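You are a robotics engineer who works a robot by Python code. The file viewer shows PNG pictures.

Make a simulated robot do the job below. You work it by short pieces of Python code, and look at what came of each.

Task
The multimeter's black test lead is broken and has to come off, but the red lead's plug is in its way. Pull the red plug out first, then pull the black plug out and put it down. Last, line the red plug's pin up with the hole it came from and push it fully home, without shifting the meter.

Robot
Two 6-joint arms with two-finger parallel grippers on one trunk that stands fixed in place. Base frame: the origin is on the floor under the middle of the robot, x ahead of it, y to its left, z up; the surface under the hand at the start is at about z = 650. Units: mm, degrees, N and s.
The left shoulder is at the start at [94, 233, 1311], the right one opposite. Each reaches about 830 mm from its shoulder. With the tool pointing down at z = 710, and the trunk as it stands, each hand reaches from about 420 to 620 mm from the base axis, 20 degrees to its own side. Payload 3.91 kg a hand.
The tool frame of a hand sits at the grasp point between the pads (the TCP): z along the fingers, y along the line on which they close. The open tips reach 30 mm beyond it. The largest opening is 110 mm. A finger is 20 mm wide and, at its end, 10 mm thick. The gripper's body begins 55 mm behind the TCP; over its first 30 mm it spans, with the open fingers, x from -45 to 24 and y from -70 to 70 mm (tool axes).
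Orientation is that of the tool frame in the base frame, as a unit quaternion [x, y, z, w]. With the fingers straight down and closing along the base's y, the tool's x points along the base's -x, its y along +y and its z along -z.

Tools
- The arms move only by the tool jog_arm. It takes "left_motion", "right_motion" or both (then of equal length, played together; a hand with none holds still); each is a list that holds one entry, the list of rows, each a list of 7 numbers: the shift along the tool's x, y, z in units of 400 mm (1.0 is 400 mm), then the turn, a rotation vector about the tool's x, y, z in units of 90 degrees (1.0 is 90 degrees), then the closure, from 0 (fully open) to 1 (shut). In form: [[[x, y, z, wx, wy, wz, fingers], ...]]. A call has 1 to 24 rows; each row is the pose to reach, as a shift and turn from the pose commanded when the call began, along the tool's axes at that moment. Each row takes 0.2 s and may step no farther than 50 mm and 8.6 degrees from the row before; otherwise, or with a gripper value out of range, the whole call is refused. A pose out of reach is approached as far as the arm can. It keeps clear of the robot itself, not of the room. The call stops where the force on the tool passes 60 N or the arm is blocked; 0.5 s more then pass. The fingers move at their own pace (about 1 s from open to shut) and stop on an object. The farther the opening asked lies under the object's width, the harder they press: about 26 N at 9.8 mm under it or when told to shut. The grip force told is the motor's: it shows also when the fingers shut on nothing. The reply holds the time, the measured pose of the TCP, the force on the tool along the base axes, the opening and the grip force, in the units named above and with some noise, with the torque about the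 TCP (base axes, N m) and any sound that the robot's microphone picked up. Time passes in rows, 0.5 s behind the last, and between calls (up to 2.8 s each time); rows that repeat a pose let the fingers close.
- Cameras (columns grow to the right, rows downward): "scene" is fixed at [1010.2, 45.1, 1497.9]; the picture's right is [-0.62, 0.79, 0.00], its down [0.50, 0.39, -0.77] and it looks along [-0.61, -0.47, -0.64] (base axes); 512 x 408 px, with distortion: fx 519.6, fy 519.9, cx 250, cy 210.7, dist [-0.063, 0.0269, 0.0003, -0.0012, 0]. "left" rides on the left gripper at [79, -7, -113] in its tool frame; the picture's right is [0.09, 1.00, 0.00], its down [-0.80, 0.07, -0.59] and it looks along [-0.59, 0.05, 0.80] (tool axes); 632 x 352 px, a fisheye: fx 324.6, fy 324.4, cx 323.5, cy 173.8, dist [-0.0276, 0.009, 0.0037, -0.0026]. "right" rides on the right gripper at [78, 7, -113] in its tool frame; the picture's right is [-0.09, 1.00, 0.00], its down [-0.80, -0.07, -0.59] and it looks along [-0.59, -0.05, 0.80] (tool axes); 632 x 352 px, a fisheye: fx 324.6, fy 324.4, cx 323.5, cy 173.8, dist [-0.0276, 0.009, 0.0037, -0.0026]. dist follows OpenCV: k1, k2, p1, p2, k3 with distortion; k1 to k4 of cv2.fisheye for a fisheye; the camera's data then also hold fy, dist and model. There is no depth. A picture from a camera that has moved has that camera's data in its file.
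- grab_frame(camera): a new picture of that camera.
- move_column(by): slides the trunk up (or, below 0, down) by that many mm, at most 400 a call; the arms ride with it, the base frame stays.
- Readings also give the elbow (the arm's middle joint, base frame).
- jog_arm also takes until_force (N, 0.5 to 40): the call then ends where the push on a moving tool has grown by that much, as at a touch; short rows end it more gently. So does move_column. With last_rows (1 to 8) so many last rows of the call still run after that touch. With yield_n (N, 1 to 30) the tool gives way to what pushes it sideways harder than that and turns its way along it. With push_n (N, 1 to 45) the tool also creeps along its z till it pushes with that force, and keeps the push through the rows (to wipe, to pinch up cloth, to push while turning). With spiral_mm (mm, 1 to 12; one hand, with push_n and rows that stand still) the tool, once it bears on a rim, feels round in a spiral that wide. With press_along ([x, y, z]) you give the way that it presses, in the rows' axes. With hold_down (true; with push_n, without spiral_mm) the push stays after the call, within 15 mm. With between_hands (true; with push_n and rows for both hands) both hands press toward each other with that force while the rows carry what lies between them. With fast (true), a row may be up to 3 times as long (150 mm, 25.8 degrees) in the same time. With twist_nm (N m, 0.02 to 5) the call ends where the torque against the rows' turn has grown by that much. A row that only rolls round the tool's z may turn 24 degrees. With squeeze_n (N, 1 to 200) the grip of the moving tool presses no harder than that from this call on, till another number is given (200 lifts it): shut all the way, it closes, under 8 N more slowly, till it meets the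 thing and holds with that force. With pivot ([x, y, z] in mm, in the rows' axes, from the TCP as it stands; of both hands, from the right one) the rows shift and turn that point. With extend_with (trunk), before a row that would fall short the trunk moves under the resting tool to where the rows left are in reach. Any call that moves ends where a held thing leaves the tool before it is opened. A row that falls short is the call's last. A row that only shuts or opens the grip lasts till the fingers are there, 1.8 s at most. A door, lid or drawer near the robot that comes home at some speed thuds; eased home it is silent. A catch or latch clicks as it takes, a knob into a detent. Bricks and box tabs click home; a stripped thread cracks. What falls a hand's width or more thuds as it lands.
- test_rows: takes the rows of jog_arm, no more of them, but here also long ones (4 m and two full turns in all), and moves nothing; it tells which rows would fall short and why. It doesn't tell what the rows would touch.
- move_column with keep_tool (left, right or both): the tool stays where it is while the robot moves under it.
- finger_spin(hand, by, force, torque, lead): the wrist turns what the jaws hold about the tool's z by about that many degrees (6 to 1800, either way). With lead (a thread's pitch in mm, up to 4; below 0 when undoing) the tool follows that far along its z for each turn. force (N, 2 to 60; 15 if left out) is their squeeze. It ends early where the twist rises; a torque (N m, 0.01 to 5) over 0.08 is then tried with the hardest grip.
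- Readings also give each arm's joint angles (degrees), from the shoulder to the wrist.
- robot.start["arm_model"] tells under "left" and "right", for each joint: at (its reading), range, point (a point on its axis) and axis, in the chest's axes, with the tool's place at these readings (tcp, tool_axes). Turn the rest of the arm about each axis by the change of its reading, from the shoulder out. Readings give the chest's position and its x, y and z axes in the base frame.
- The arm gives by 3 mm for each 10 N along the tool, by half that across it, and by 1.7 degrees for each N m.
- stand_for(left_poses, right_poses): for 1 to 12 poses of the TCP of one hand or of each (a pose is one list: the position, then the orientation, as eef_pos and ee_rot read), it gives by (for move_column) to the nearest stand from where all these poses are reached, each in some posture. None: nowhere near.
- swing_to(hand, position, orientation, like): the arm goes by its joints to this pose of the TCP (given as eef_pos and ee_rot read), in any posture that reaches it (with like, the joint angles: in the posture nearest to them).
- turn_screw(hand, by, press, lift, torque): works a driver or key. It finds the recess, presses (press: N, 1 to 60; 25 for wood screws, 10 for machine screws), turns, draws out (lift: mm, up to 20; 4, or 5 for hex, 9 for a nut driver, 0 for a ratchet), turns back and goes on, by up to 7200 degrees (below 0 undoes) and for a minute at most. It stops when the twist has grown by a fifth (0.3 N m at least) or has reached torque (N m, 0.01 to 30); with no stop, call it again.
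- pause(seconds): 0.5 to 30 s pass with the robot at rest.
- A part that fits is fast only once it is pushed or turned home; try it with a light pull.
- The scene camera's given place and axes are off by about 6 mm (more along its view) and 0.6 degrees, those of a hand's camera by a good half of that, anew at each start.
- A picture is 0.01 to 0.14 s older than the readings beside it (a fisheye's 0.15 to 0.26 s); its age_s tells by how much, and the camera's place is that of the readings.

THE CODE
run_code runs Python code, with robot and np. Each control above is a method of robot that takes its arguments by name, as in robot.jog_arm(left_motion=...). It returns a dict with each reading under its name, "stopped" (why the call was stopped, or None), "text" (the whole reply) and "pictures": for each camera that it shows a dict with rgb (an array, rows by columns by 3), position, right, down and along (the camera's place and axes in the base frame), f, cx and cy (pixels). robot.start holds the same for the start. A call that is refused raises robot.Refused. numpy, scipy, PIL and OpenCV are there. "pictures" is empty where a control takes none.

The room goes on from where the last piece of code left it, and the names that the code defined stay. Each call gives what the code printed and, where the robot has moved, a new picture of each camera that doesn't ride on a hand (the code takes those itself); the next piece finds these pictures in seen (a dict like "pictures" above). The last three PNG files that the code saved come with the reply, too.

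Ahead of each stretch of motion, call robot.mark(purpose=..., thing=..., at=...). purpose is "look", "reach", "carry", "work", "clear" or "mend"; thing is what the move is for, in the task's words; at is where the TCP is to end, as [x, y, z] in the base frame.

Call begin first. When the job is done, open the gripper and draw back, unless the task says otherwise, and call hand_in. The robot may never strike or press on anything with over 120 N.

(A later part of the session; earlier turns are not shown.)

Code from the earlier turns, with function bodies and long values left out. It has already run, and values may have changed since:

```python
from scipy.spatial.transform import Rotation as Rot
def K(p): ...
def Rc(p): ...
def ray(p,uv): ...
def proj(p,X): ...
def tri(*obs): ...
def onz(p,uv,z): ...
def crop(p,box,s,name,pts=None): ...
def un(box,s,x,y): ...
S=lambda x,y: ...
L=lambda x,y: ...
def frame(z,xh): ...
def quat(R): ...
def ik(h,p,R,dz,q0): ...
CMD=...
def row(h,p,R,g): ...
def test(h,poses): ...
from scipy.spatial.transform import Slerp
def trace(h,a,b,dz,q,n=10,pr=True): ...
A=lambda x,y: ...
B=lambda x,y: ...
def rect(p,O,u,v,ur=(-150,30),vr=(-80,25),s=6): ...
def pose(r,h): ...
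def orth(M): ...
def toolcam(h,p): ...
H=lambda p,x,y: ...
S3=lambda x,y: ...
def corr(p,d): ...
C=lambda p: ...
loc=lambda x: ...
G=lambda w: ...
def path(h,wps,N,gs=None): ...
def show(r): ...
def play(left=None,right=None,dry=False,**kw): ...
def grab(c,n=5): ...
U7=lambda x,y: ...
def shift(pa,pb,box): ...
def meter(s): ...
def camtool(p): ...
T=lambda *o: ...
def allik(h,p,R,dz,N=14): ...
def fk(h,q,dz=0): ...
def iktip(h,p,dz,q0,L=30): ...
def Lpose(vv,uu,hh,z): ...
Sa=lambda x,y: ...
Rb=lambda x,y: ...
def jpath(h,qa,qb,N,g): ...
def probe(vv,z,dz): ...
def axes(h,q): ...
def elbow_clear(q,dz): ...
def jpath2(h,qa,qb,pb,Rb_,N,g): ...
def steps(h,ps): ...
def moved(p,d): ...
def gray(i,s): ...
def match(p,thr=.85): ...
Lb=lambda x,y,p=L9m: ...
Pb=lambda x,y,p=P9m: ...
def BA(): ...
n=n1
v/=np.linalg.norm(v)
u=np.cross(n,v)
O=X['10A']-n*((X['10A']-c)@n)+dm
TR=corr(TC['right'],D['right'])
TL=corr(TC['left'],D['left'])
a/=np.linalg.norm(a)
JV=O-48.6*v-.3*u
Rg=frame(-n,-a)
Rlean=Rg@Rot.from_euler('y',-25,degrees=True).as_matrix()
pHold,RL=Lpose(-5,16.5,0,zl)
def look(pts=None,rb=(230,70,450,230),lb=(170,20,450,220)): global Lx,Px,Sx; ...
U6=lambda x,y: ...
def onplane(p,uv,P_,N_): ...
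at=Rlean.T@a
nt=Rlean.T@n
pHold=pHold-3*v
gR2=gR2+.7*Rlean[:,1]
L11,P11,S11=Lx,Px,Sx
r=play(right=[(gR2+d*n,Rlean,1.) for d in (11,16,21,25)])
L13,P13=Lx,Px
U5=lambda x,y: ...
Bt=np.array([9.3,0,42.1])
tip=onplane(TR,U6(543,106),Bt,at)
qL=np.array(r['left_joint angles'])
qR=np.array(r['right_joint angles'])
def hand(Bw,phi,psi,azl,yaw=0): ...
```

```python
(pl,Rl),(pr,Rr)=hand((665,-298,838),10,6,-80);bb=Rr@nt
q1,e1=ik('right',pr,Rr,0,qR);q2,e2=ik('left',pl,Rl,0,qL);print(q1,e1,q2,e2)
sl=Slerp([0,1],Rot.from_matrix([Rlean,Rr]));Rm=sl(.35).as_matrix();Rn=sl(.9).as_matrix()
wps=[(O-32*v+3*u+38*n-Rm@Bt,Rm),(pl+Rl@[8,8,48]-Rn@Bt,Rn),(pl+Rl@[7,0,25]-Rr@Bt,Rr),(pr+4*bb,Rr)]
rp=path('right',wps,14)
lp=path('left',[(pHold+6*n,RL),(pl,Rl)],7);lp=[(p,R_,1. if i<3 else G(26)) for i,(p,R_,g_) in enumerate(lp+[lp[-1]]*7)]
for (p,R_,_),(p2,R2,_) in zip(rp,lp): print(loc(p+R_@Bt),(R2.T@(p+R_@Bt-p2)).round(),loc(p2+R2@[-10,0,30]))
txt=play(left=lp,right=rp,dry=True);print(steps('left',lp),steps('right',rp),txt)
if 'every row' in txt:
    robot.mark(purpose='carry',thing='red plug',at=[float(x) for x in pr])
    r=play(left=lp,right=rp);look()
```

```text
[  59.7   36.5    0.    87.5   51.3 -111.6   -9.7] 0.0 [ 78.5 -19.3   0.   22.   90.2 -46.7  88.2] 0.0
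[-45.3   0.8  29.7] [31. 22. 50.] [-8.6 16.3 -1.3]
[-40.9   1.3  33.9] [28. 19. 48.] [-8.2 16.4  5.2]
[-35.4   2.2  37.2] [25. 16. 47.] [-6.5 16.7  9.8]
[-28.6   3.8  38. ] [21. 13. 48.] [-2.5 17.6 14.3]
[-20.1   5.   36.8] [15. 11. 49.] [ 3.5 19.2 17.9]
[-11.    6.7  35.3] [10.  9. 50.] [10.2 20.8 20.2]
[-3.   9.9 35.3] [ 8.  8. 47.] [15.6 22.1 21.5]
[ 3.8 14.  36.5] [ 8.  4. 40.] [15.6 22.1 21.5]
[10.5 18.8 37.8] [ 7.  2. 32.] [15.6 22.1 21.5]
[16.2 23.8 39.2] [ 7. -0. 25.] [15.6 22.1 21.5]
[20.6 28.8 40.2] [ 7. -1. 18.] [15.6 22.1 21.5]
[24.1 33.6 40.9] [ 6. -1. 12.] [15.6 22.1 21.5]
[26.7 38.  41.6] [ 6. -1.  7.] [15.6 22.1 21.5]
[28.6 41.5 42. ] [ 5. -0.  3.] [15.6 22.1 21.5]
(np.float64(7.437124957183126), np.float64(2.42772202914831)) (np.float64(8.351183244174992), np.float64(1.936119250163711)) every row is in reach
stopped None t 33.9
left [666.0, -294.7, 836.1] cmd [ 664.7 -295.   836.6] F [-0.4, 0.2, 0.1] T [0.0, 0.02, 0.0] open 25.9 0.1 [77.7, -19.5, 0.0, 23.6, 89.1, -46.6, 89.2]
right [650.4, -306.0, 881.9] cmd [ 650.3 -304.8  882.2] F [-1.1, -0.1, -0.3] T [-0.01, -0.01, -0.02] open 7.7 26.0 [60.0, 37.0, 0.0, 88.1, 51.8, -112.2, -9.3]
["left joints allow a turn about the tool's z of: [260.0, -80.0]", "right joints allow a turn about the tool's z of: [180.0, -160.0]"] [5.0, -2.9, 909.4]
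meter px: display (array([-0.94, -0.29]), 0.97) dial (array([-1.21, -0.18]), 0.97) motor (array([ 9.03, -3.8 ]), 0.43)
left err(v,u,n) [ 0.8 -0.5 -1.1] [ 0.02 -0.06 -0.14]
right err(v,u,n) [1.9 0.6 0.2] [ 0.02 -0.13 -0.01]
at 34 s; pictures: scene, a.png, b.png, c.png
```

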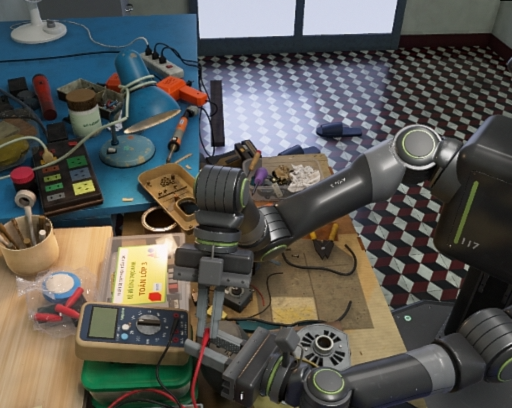

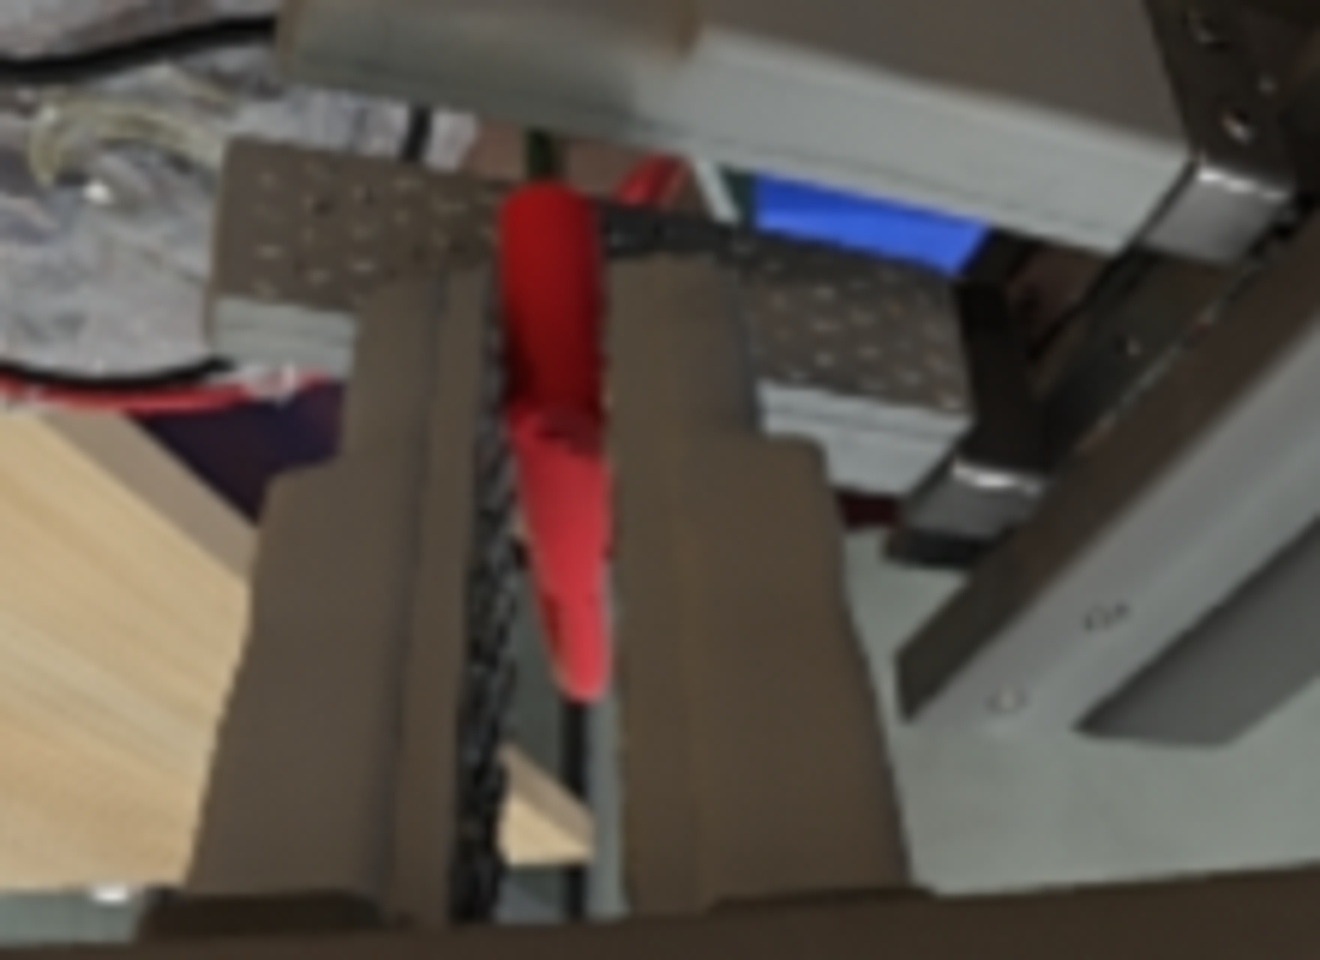

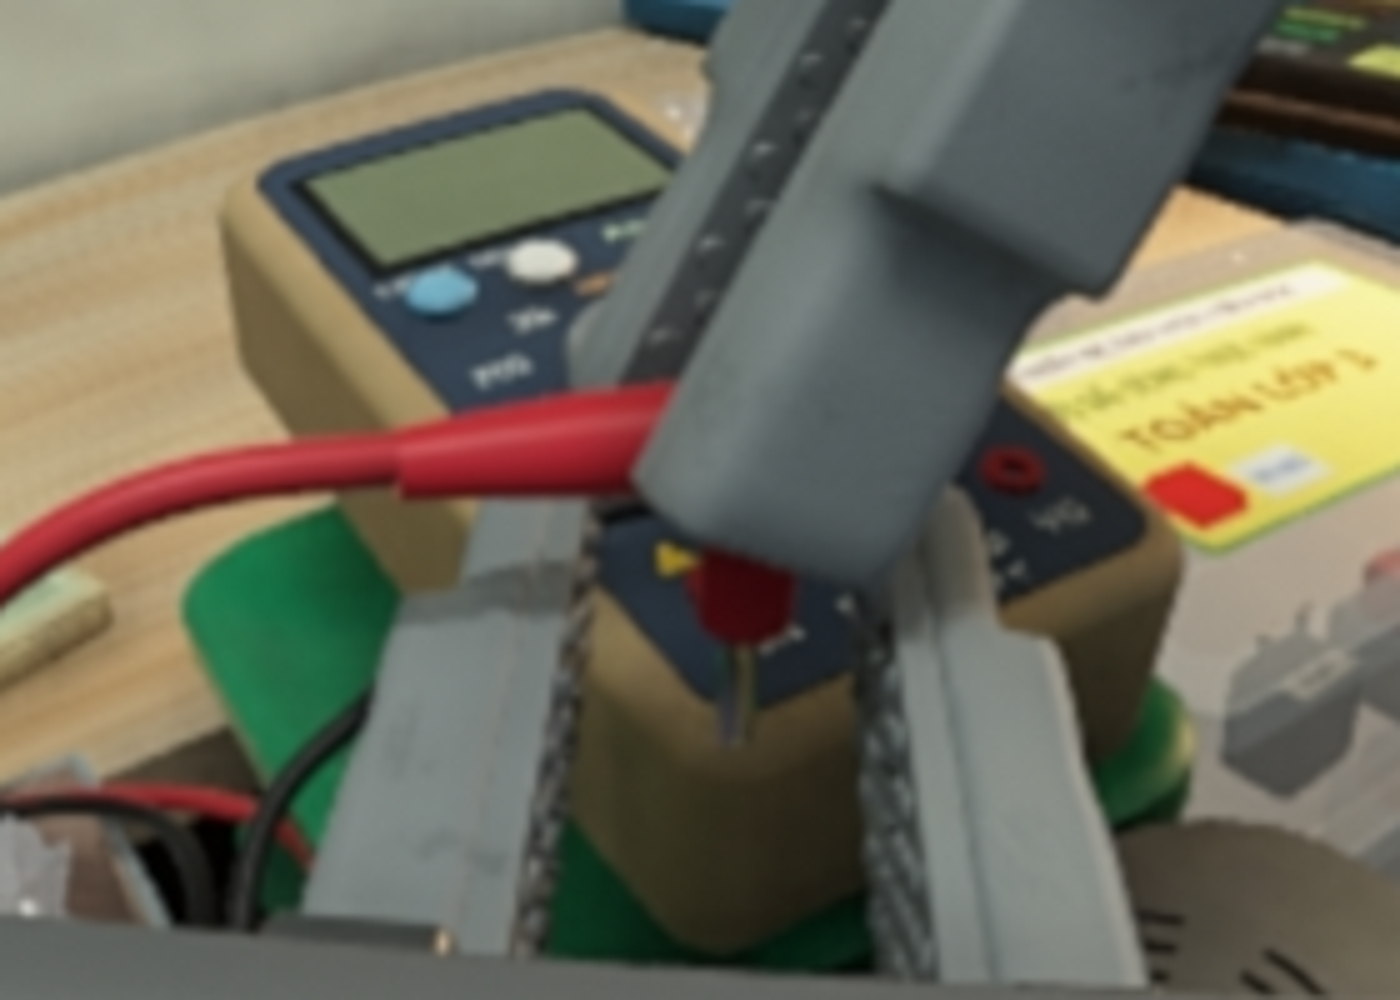

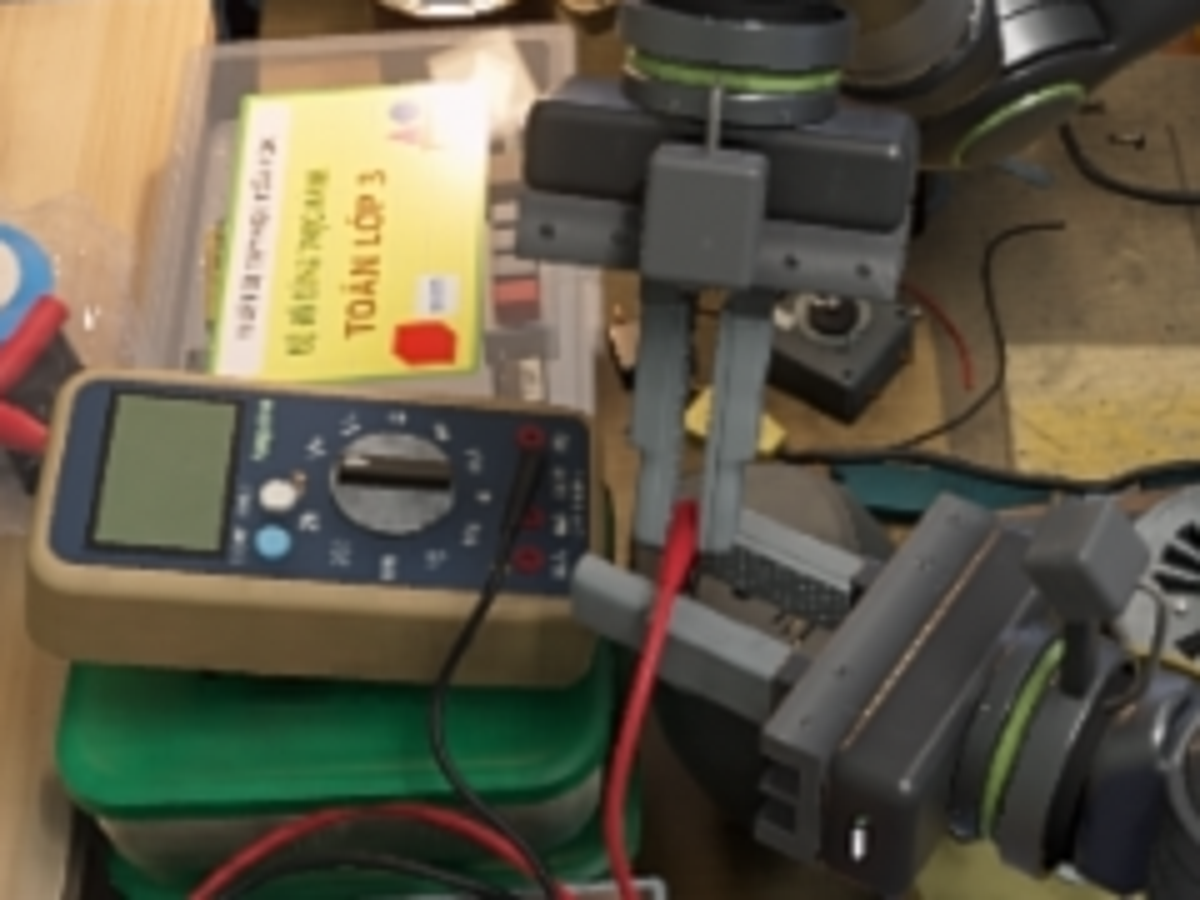

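```python
tl,Rl_=camtool(Lx);tr,Rr_=camtool(Px)
print('kin',Rl_.T@(tr+Rr_@Bt-tl),'corner',[(Rl_.T@(tr+Rr_@[10,y,30]-tl)).round(1) for y in (-14,14)])
print('tri',Rl_.T@(T((Lx,U5(742,620)),(Px,U6(547,209)))[0]-tl),T((Lx,U5(742,620)),(Px,U6(547,209)))[1])
print([onz(TL,U5(*xy),3) for xy in [(745,580),(742,620),(735,738)]])
print('pad edges',[onplane(TL,U5(*xy),[10,0,0],np.array([1,0,0.])) for xy in [(572,600),(518,900),(888,620),(922,900)]])
# left fingertip corners seen by right camera
print(proj(C(Px),[tl+Rl_@[x,-13.3,30] for x in (-10,10)]),U6(228,138),U6(214,298))
```

```text
kin [ 6.44854351 -0.43801643  1.22478854] corner [array([17.1, -0.3, 16.4]), array([17.1, 10.2, -9.6])]
tri [8.77486363 1.47277995 1.97750423] [0.2, 0.2]
[array([12.3,  1.3,  3. ]), array([8.4, 1.4, 3. ]), array([-3.9,  1.7,  3. ])]
pad edges [array([ 10. , -12.9,   1.6]), array([ 10. , -12.8, -36.1]), array([10. , 13.6,  2.1]), array([ 10. ,  13.7, -33.4])]
[[263.33647792  87.74855361]
 [260.27014312 115.65472856]] (267.5, 92.5) (265.1666666666667, 119.16666666666666)
at 34 s; pictures: none, as the robot has not moved
```

```python
pr2=CMD['right'][0]+Rl@[-5.3,-1.0,0]
rp=path('right',[(pr2,Rr)],3);rp+=rp[-1:]*2
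r=play(left=[(pl,Rl,G(26)),(pl,Rl,G(20)),(pl,Rl,G(16)),(pl,Rl,1.),(pl,Rl,1.)],right=rp);look();L14,P14=Lx,Px
```

```text
stopped None t 35.6
left [665.7, -294.2, 836.0] cmd [ 664.7 -295.   836.6] F [0.0, 0.1, 0.2] T [0.04, 0.0, 0.0] open 7.1 25.6 [77.5, -19.5, 0.0, 24.2, 88.4, -46.8, 89.9]
right [653.2, -303.8, 877.2] cmd [ 652.1 -304.5  877.1] F [0.5, 0.9, 0.9] T [0.01, 0.01, 0.03] open 7.7 25.4 [59.4, 36.8, 0.0, 88.1, 51.5, -111.6, -9.6]
['left_mean force: [-0.41, -0.76, -0.54]', 'right_mean force: [0.7, 0.77, 0.43]', "left joints allow a turn about the tool's z of: [260.0, -80.0]", "right joints allow a turn about the tool's z of: [180.0, -160.0]"] [5.0, -2.9, 909.4]
meter px: display (array([-0.94, -0.29]), 0.97) dial (array([-1.22, -0.19]), 0.97) motor (array([11.34,  1.3 ]), 0.42)
left err(v,u,n) [ 0.6 -0.6 -0.7] [-0.05 -0.21 -0.13]
right err(v,u,n) [ 1.7 -0.1  0.2] [-0.03 -0.09  0.12]
at 36 s; pictures: scene, a.png, b.png, c.png
```

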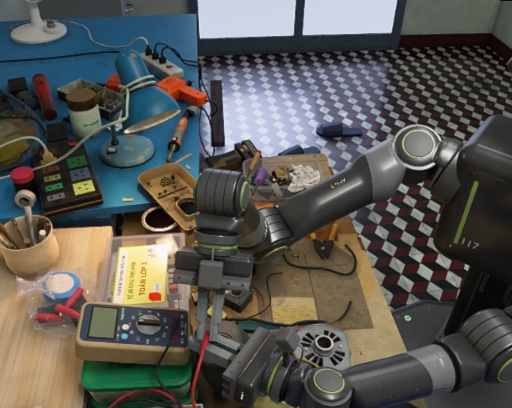

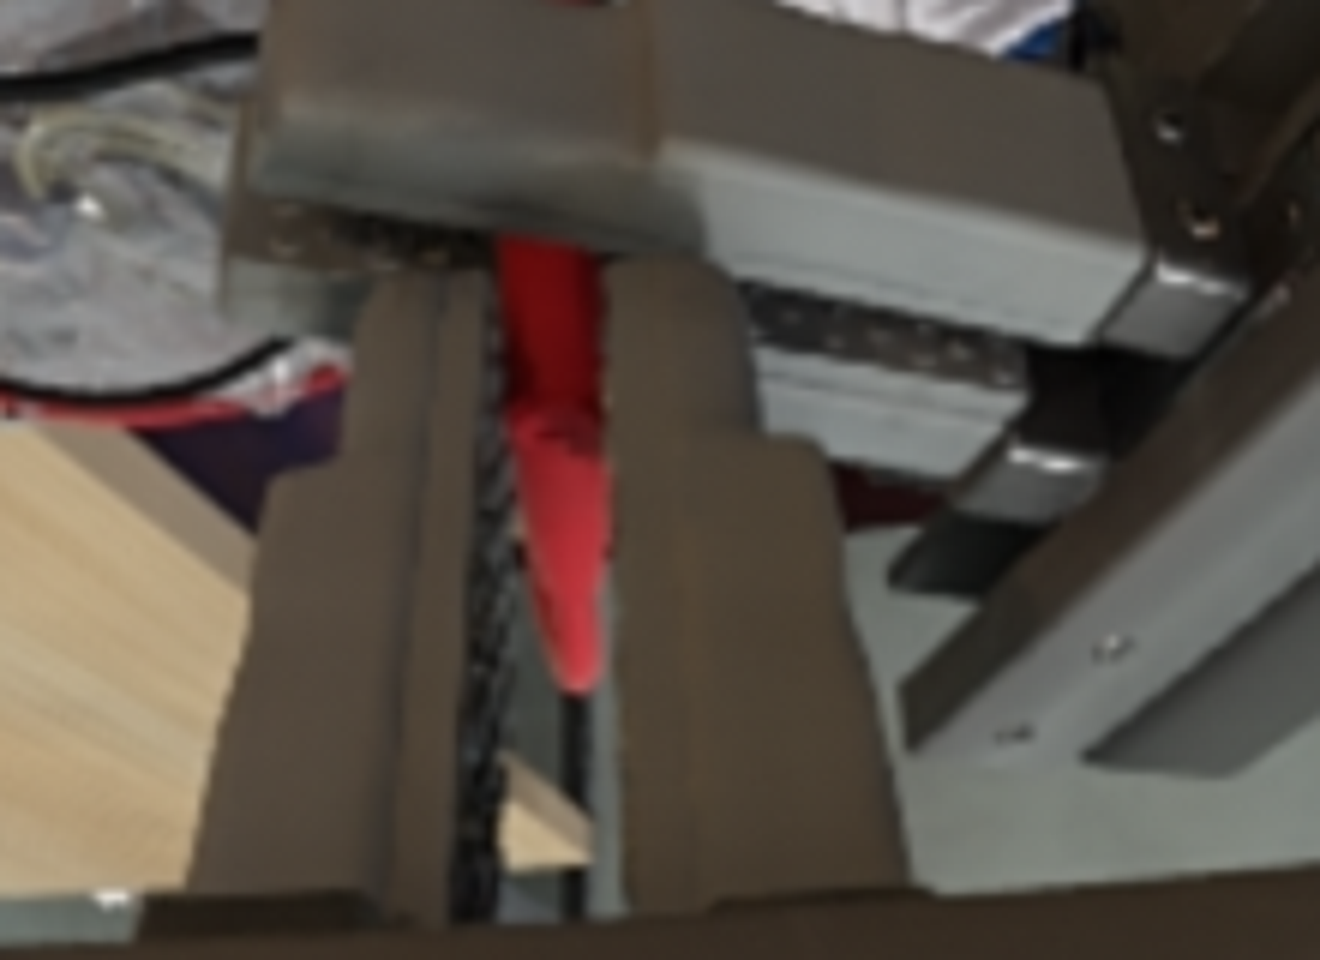

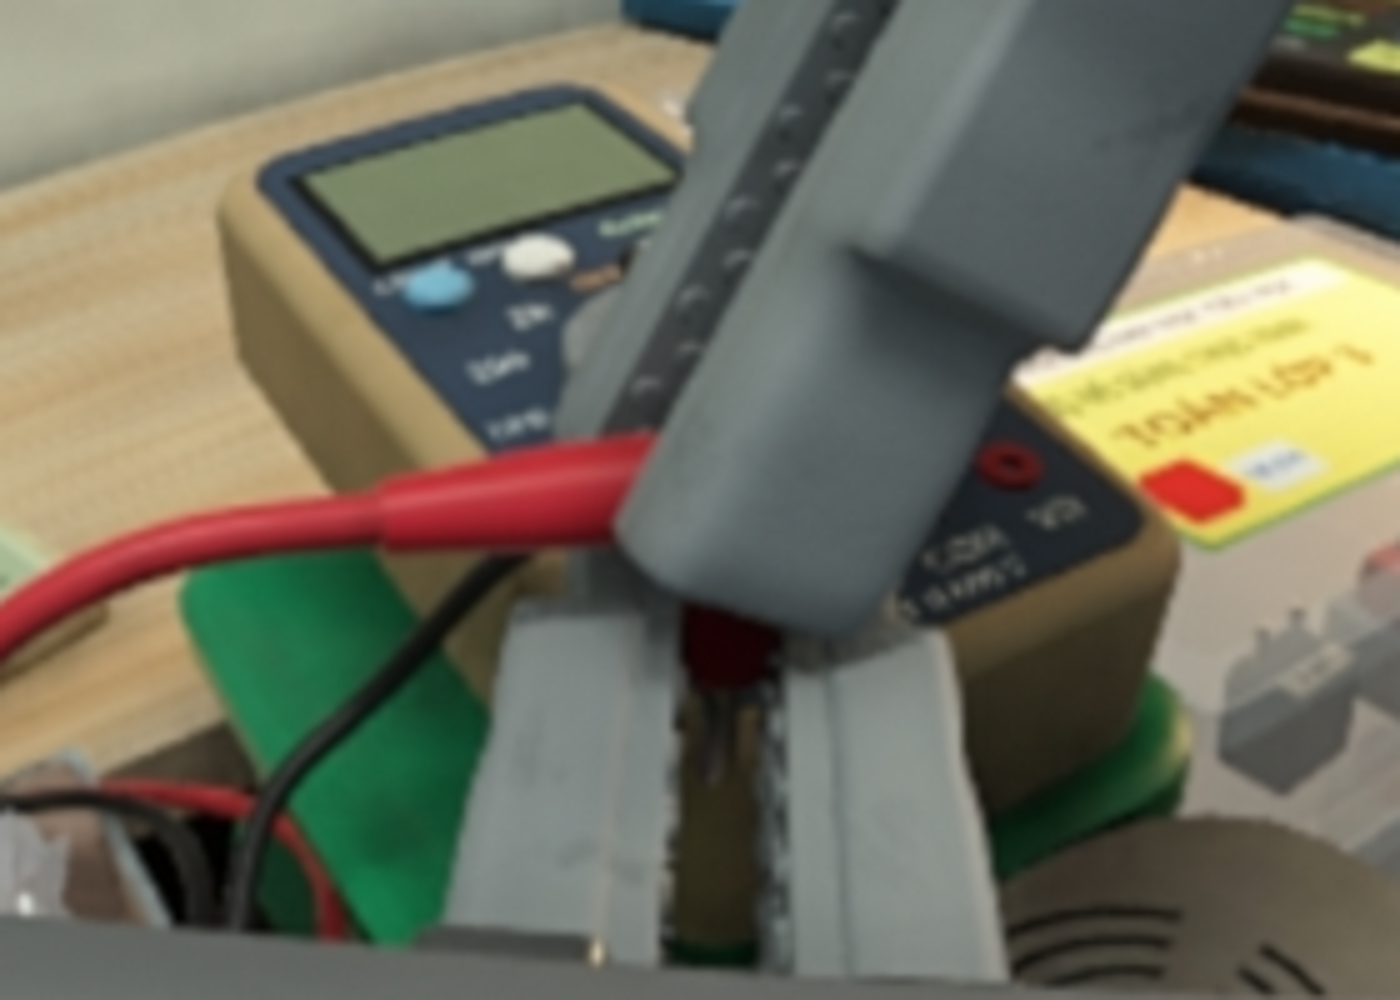

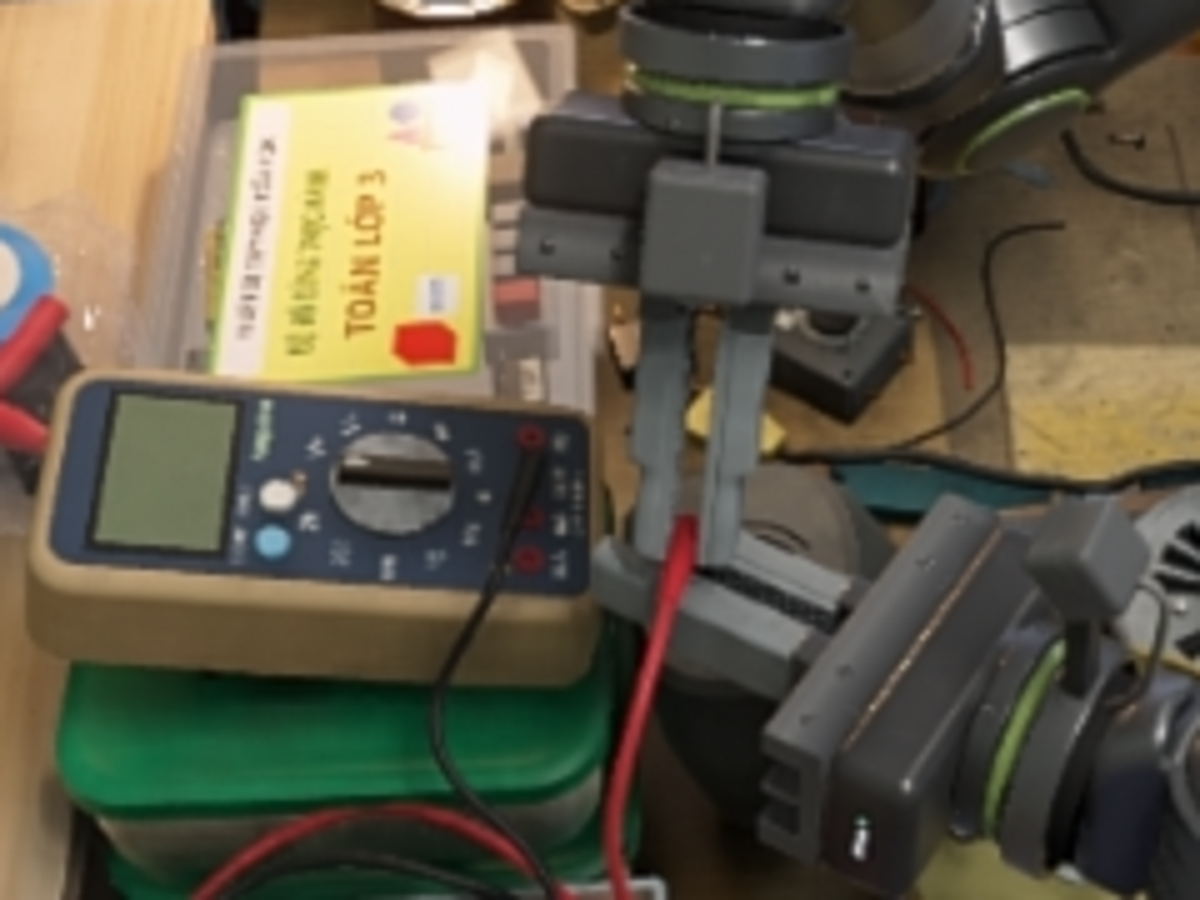

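```python
HO={'left':camtool(L14),'right':camtool(P14)};HOcmd=(pl.copy(),Rl.copy(),pr2.copy(),Rr.copy())
O=O-2.4*u-.3*v;JV=O-48.4*v-.1*u;JC=O-32.3*v
Rb_=Rg@Rot.from_euler('y',-24.5,degrees=True).as_matrix()
gB=JC+2*a+7*n-30*Rb_[:,2]
ar=Rr@at
rp=[(pr2,Rr,G(20))]*3+path('right',[(pr2-18*ar+10*bb,Rr),(gB+38*n+14*v+14*u,Slerp([0,1],Rot.from_matrix([Rr,Rb_]))(.6).as_matrix()),(gB+17*n,Rb_)],13,G(20))
rp=rp[:10]+[(p,R_,G(16.5)) for p,R_,_ in rp[10:]]
pH2,RL2=Lpose(.5,15,0,(.21,-.96,-.17))
tipc=pH2+RL2@[-10,7,30];RL2=RL2@Rot.from_euler('z',2,degrees=True).as_matrix();pH2=tipc-RL2@[-10,7,30]
print([loc(pH2+RL2@[-10,y,30]) for y in (-13,13)])
lp=[(pl,Rl,1.)]*8+path('left',[(pH2+5*n,RL2)],8)
txt=play(left=lp+[(pH2-[0,0,6],RL2,1.)],right=rp+[(gB,Rb_,1.)],dry=True);print(txt,steps('left',lp),steps('right',rp))
q,e=ik('right',gB,Rb_,0,qR);print(q,e,elbow_clear(q,0),ik('left',pH2-[0,0,6],RL2,0,qL))
for (p,R_,_),(p2,R2,_) in zip(rp,lp): print(loc(p+R_@[0,0,30]),[(R2.T@(p+R_@[x,18,30]-p2)).round().tolist() for x in (-10,10)])
```

```text
[array([11.2,  7.6,  0.7]), array([-10.3,  22.3,  -0.2])]
every row is in reach (np.float64(3.7421779330076395), np.float64(1.423316916980758)) (np.float64(9.570097726273046), np.float64(1.5622082993736077))
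[  54.1   41.7    0.    88.1   44.8 -111.   -20.4] 0.0 (array([ 356., -429.,  796.]), [21, 39]) (array([ 88. , -21.1,   0. ,   7.1,  89.1, -42.3,  87.5]), 0.5)
[31.6 41.1 51.8] [[19.0, -6.0, -18.0], [11.0, 11.0, -12.0]]
[31.6 41.1 51.8] [[19.0, -6.0, -18.0], [11.0, 11.0, -12.0]]
[31.6 41.1 51.8] [[19.0, -6.0, -18.0], [11.0, 11.0, -12.0]]
[27.2 42.8 54.4] [[22.0, -1.0, -18.0], [14.0, 16.0, -11.0]]
[21.4 44.6 57.3] [[26.0, 4.0, -16.0], [17.0, 21.0, -10.0]]
[15.4 45.1 59.5] [[29.0, 9.0, -14.0], [20.0, 26.0, -7.0]]
[11.2 42.3 59.3] [[29.0, 11.0, -9.0], [21.0, 28.0, -2.0]]
[ 6.  37.  57.2] [[28.0, 13.0, -2.0], [20.0, 29.0, 5.0]]
[-0.3 30.4 54.2] [[27.0, 13.0, 5.0], [19.0, 30.0, 13.0]]
[-6.9 23.3 50.6] [[26.0, 14.0, 12.0], [19.0, 31.0, 20.0]]
[-13.   16.9  46.8] [[26.0, 14.0, 18.0], [19.0, 31.0, 26.0]]
[-17.9  11.8  42.9] [[25.0, 14.0, 22.0], [18.0, 31.0, 30.0]]
[-22.1   7.5  37.9] [[23.0, 14.0, 25.0], [17.0, 31.0, 33.0]]
[-25.6   4.1  32.6] [[20.0, 14.0, 27.0], [14.0, 31.0, 36.0]]
[-28.4   1.5  27.8] [[17.0, 14.0, 29.0], [12.0, 31.0, 38.0]]
[-30.3  -0.4  24. ] [[15.0, 14.0, 31.0], [11.0, 31.0, 40.0]]
at 36 s; pictures: scene
```

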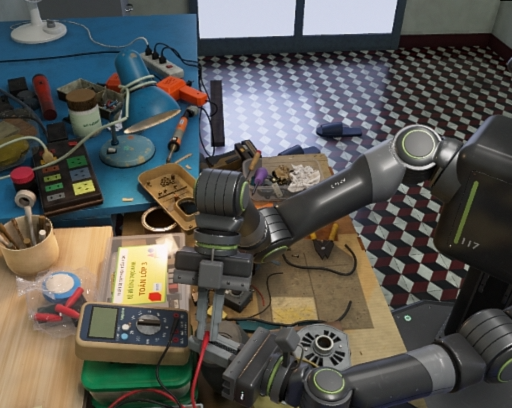

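```python
gB=JC+1.3*a+7*n-30*Rb_[:,2]
rp=[(pr2,Rr,G(20))]*3+path('right',[(pr2-22*ar+11*bb,Rr),(gB+38*n+9*v+12*u,Slerp([0,1],Rot.from_matrix([Rr,Rb_]))(.6).as_matrix()),(gB+17*n,Rb_)],12,G(20))
rp=rp[:10]+[(p,R_,G(16.5)) for p,R_,_ in rp[10:]]
lp=[(pl,Rl,1.)]*8+path('left',[(pH2+5*n-3*RL2[:,2],RL2)],7)
robot.mark(purpose='reach',thing='black plug',at=[float(x) for x in gB])
r=play(left=lp,right=rp);look([JC,JC+14*n,JC+10*n+31*a,JV+1.3*n],rb=(230,40,450,200));L15,P15=Lx,Px
```

```text
stopped None t 39.6
left [664.1, -313.9, 826.3] cmd [ 661.1 -314.4  827.9] F [1.3, 0.5, -0.3] T [0.01, -0.03, 0.02] open 7.1 25.9 [82.2, -21.2, 0.0, 19.8, 77.9, -44.0, 98.5]
right [639.9, -375.4, 859.7] cmd [ 639.5 -375.9  860.4] F [-0.4, 0.1, 0.3] T [-0.02, 0.03, 0.01] open 16.7 0.2 [55.8, 42.4, 0.0, 89.0, 45.9, -113.2, -19.5]
["left joints allow a turn about the tool's z of: [270.0, -70.0]", "right joints allow a turn about the tool's z of: [190.0, -150.0]"] [4.8, -3.2, 909.4]
meter px: display (array([-0.91, -0.31]), 0.97) dial (array([-1.14, -0.17]), 0.98) motor (array([-0.12, -0.21]), 0.88)
left err(v,u,n) [ 1.6 -2.  -1. ] [-0.06  0.06 -0.04]
right err(v,u,n) [ 2.  -0.7 -0.1] [-0.06 -0.04 -0.15]
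at 40 s; pictures: scene, a.png, b.png, c.png
```

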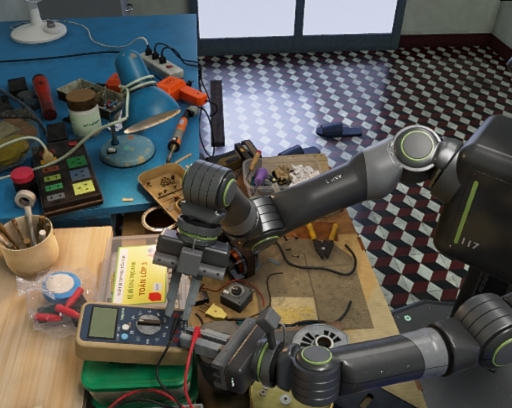

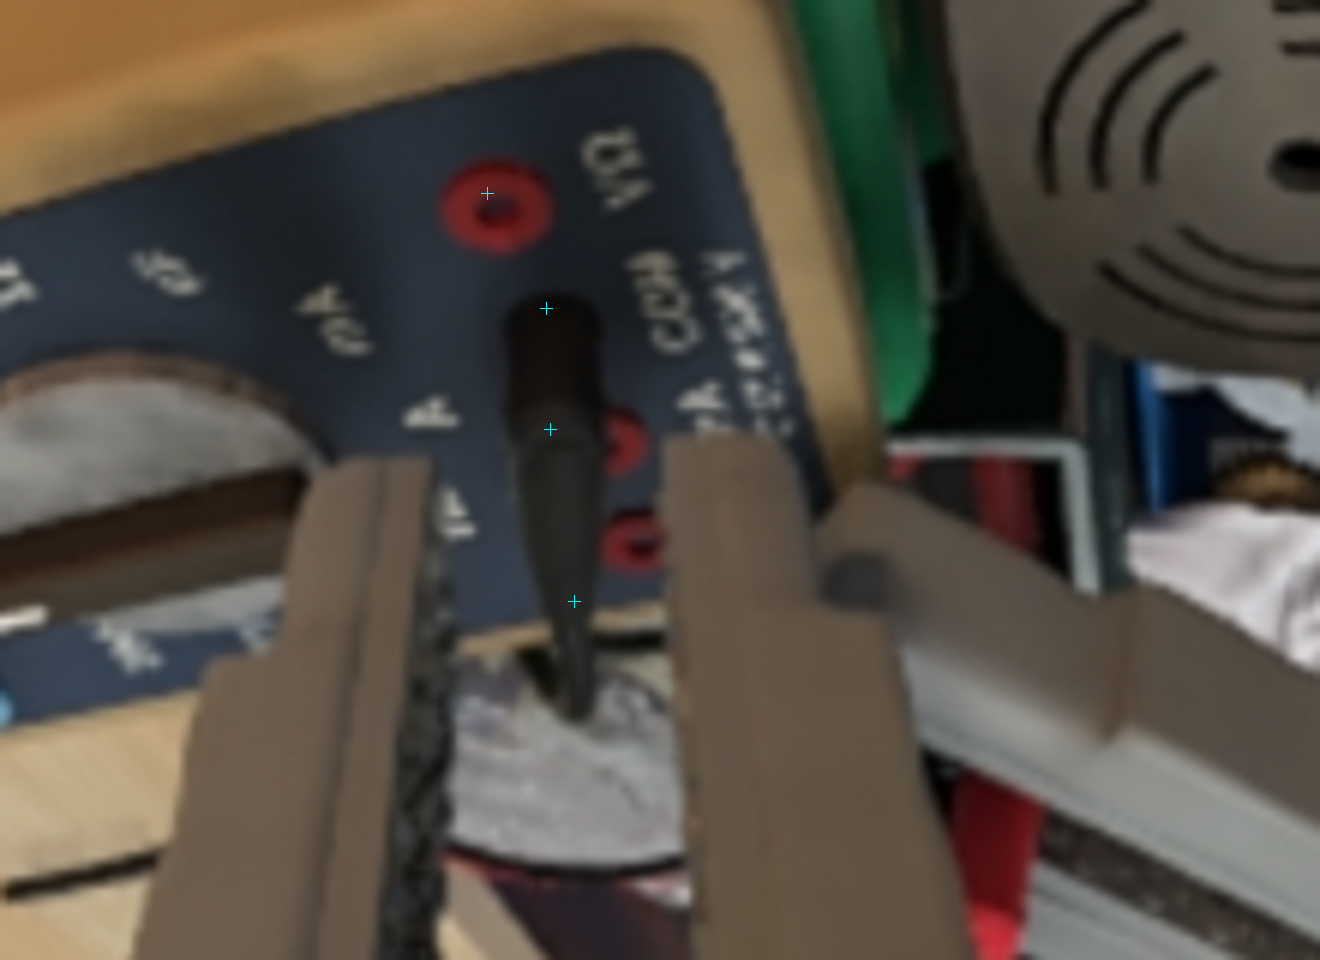

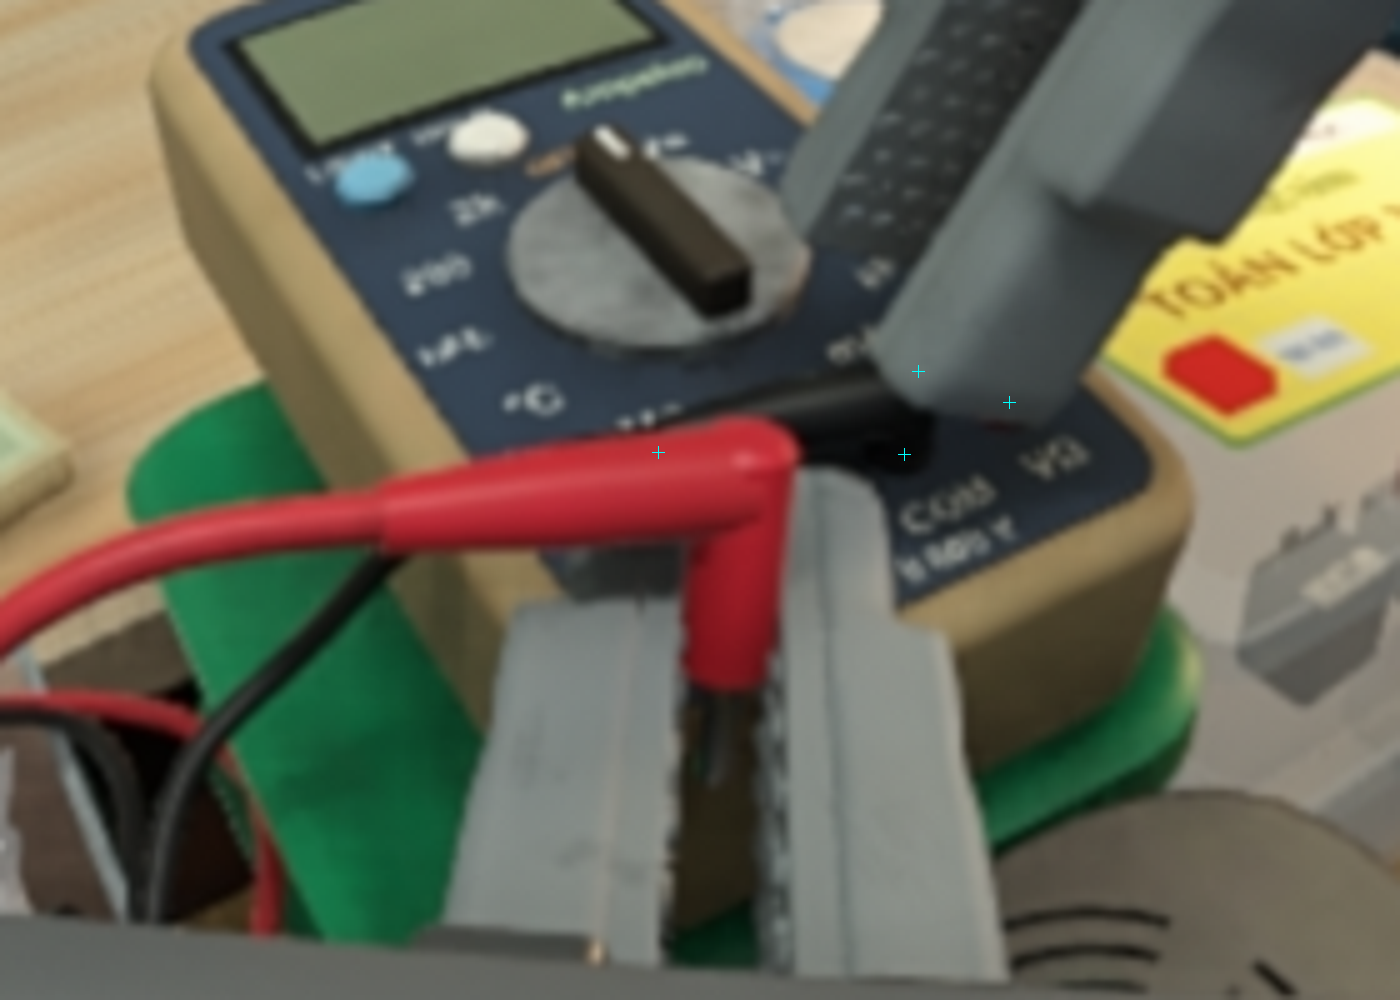

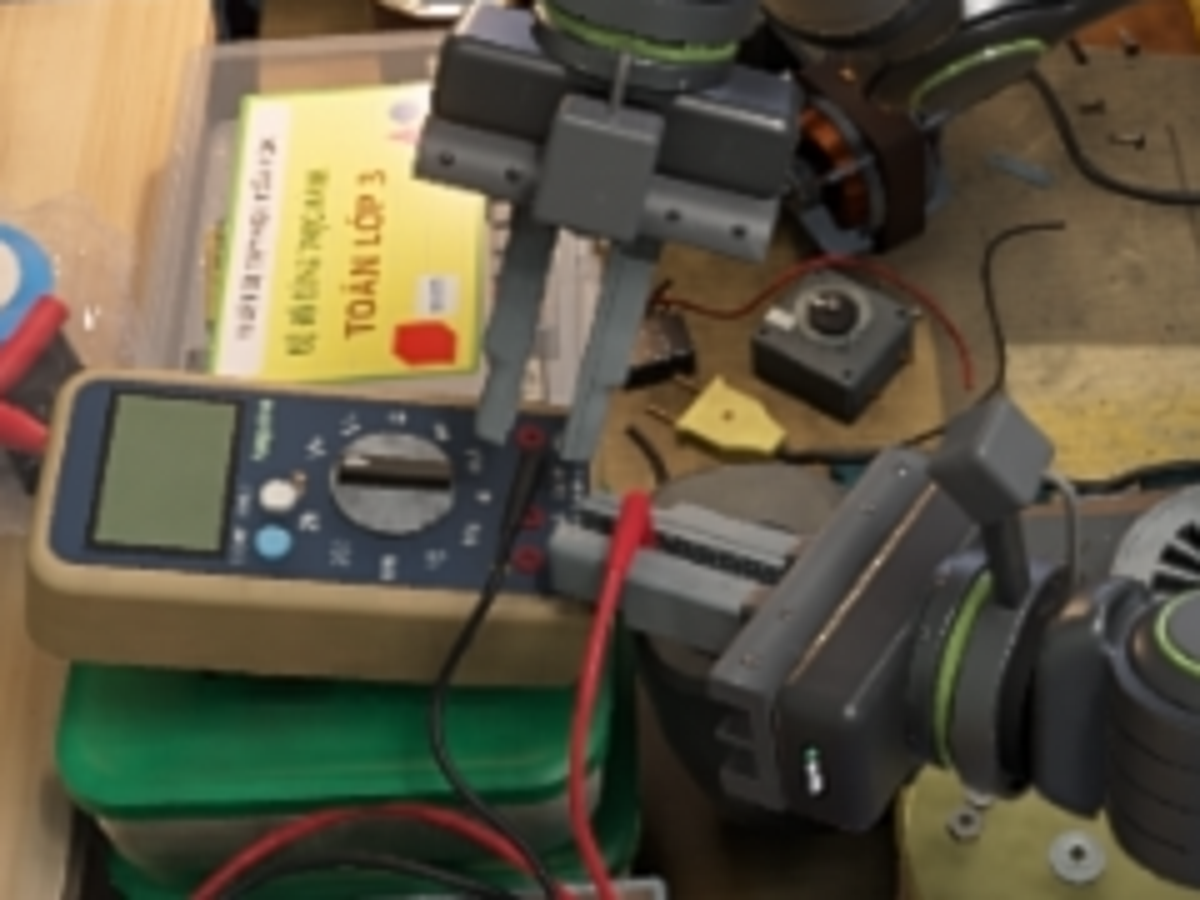

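```python
gB=gB+.7*Rb_[:,1]
pH3=pH2-.5*v+1.8*u
r=play(left=path('left',[(pH3+2.8*n,RL2)],5),right=path('right',[(gB,Rb_)],4)+[(gB,Rb_,G(16.5))]);look([JC,JC+14*n,JV+1.3*n],rb=(230,40,450,200))
print(proj(TR,[Rb_.T@(JC+h_*n-gB+.7*Rb_[:,1]) for h_ in (1.3,14)])*6+3-np.array([230,40])*6)
```

```text
stopped None t 41.2
left [661.4, -316.7, 823.0] cmd [ 660.5 -316.7  824.9] F [0.2, 0.0, 0.4] T [-0.01, 0.03, 0.01] open 7.1 25.8 [82.5, -21.4, 0.0, 18.7, 78.8, -43.6, 97.4]
right [640.7, -379.6, 843.2] cmd [ 641.7 -378.   843.7] F [-0.9, -0.4, 0.2] T [-0.01, -0.01, -0.01] open 16.7 0.1 [53.7, 42.3, 0.0, 89.2, 45.5, -111.3, -20.1]
["left joints allow a turn about the tool's z of: [270.0, -70.0]", "right joints allow a turn about the tool's z of: [190.0, -150.0]"] [4.8, -3.3, 909.4]
meter px: display (array([-0.94, -0.28]), 0.97) dial (array([-1.15, -0.17]), 0.98) motor (array([-0.11, -0.2 ]), 0.87)
left err(v,u,n) [ 1.6 -1.1 -2.3] [-0.22  0.01 -0.02]
right err(v,u,n) [-0.   0.6 -0.4] [-0.05 -0.01 -0.13]
[[552.10776702 484.75448995]
 [556.94443666 609.88178339]]
at 41 s; pictures: scene, a.png, b.png, c.png
```

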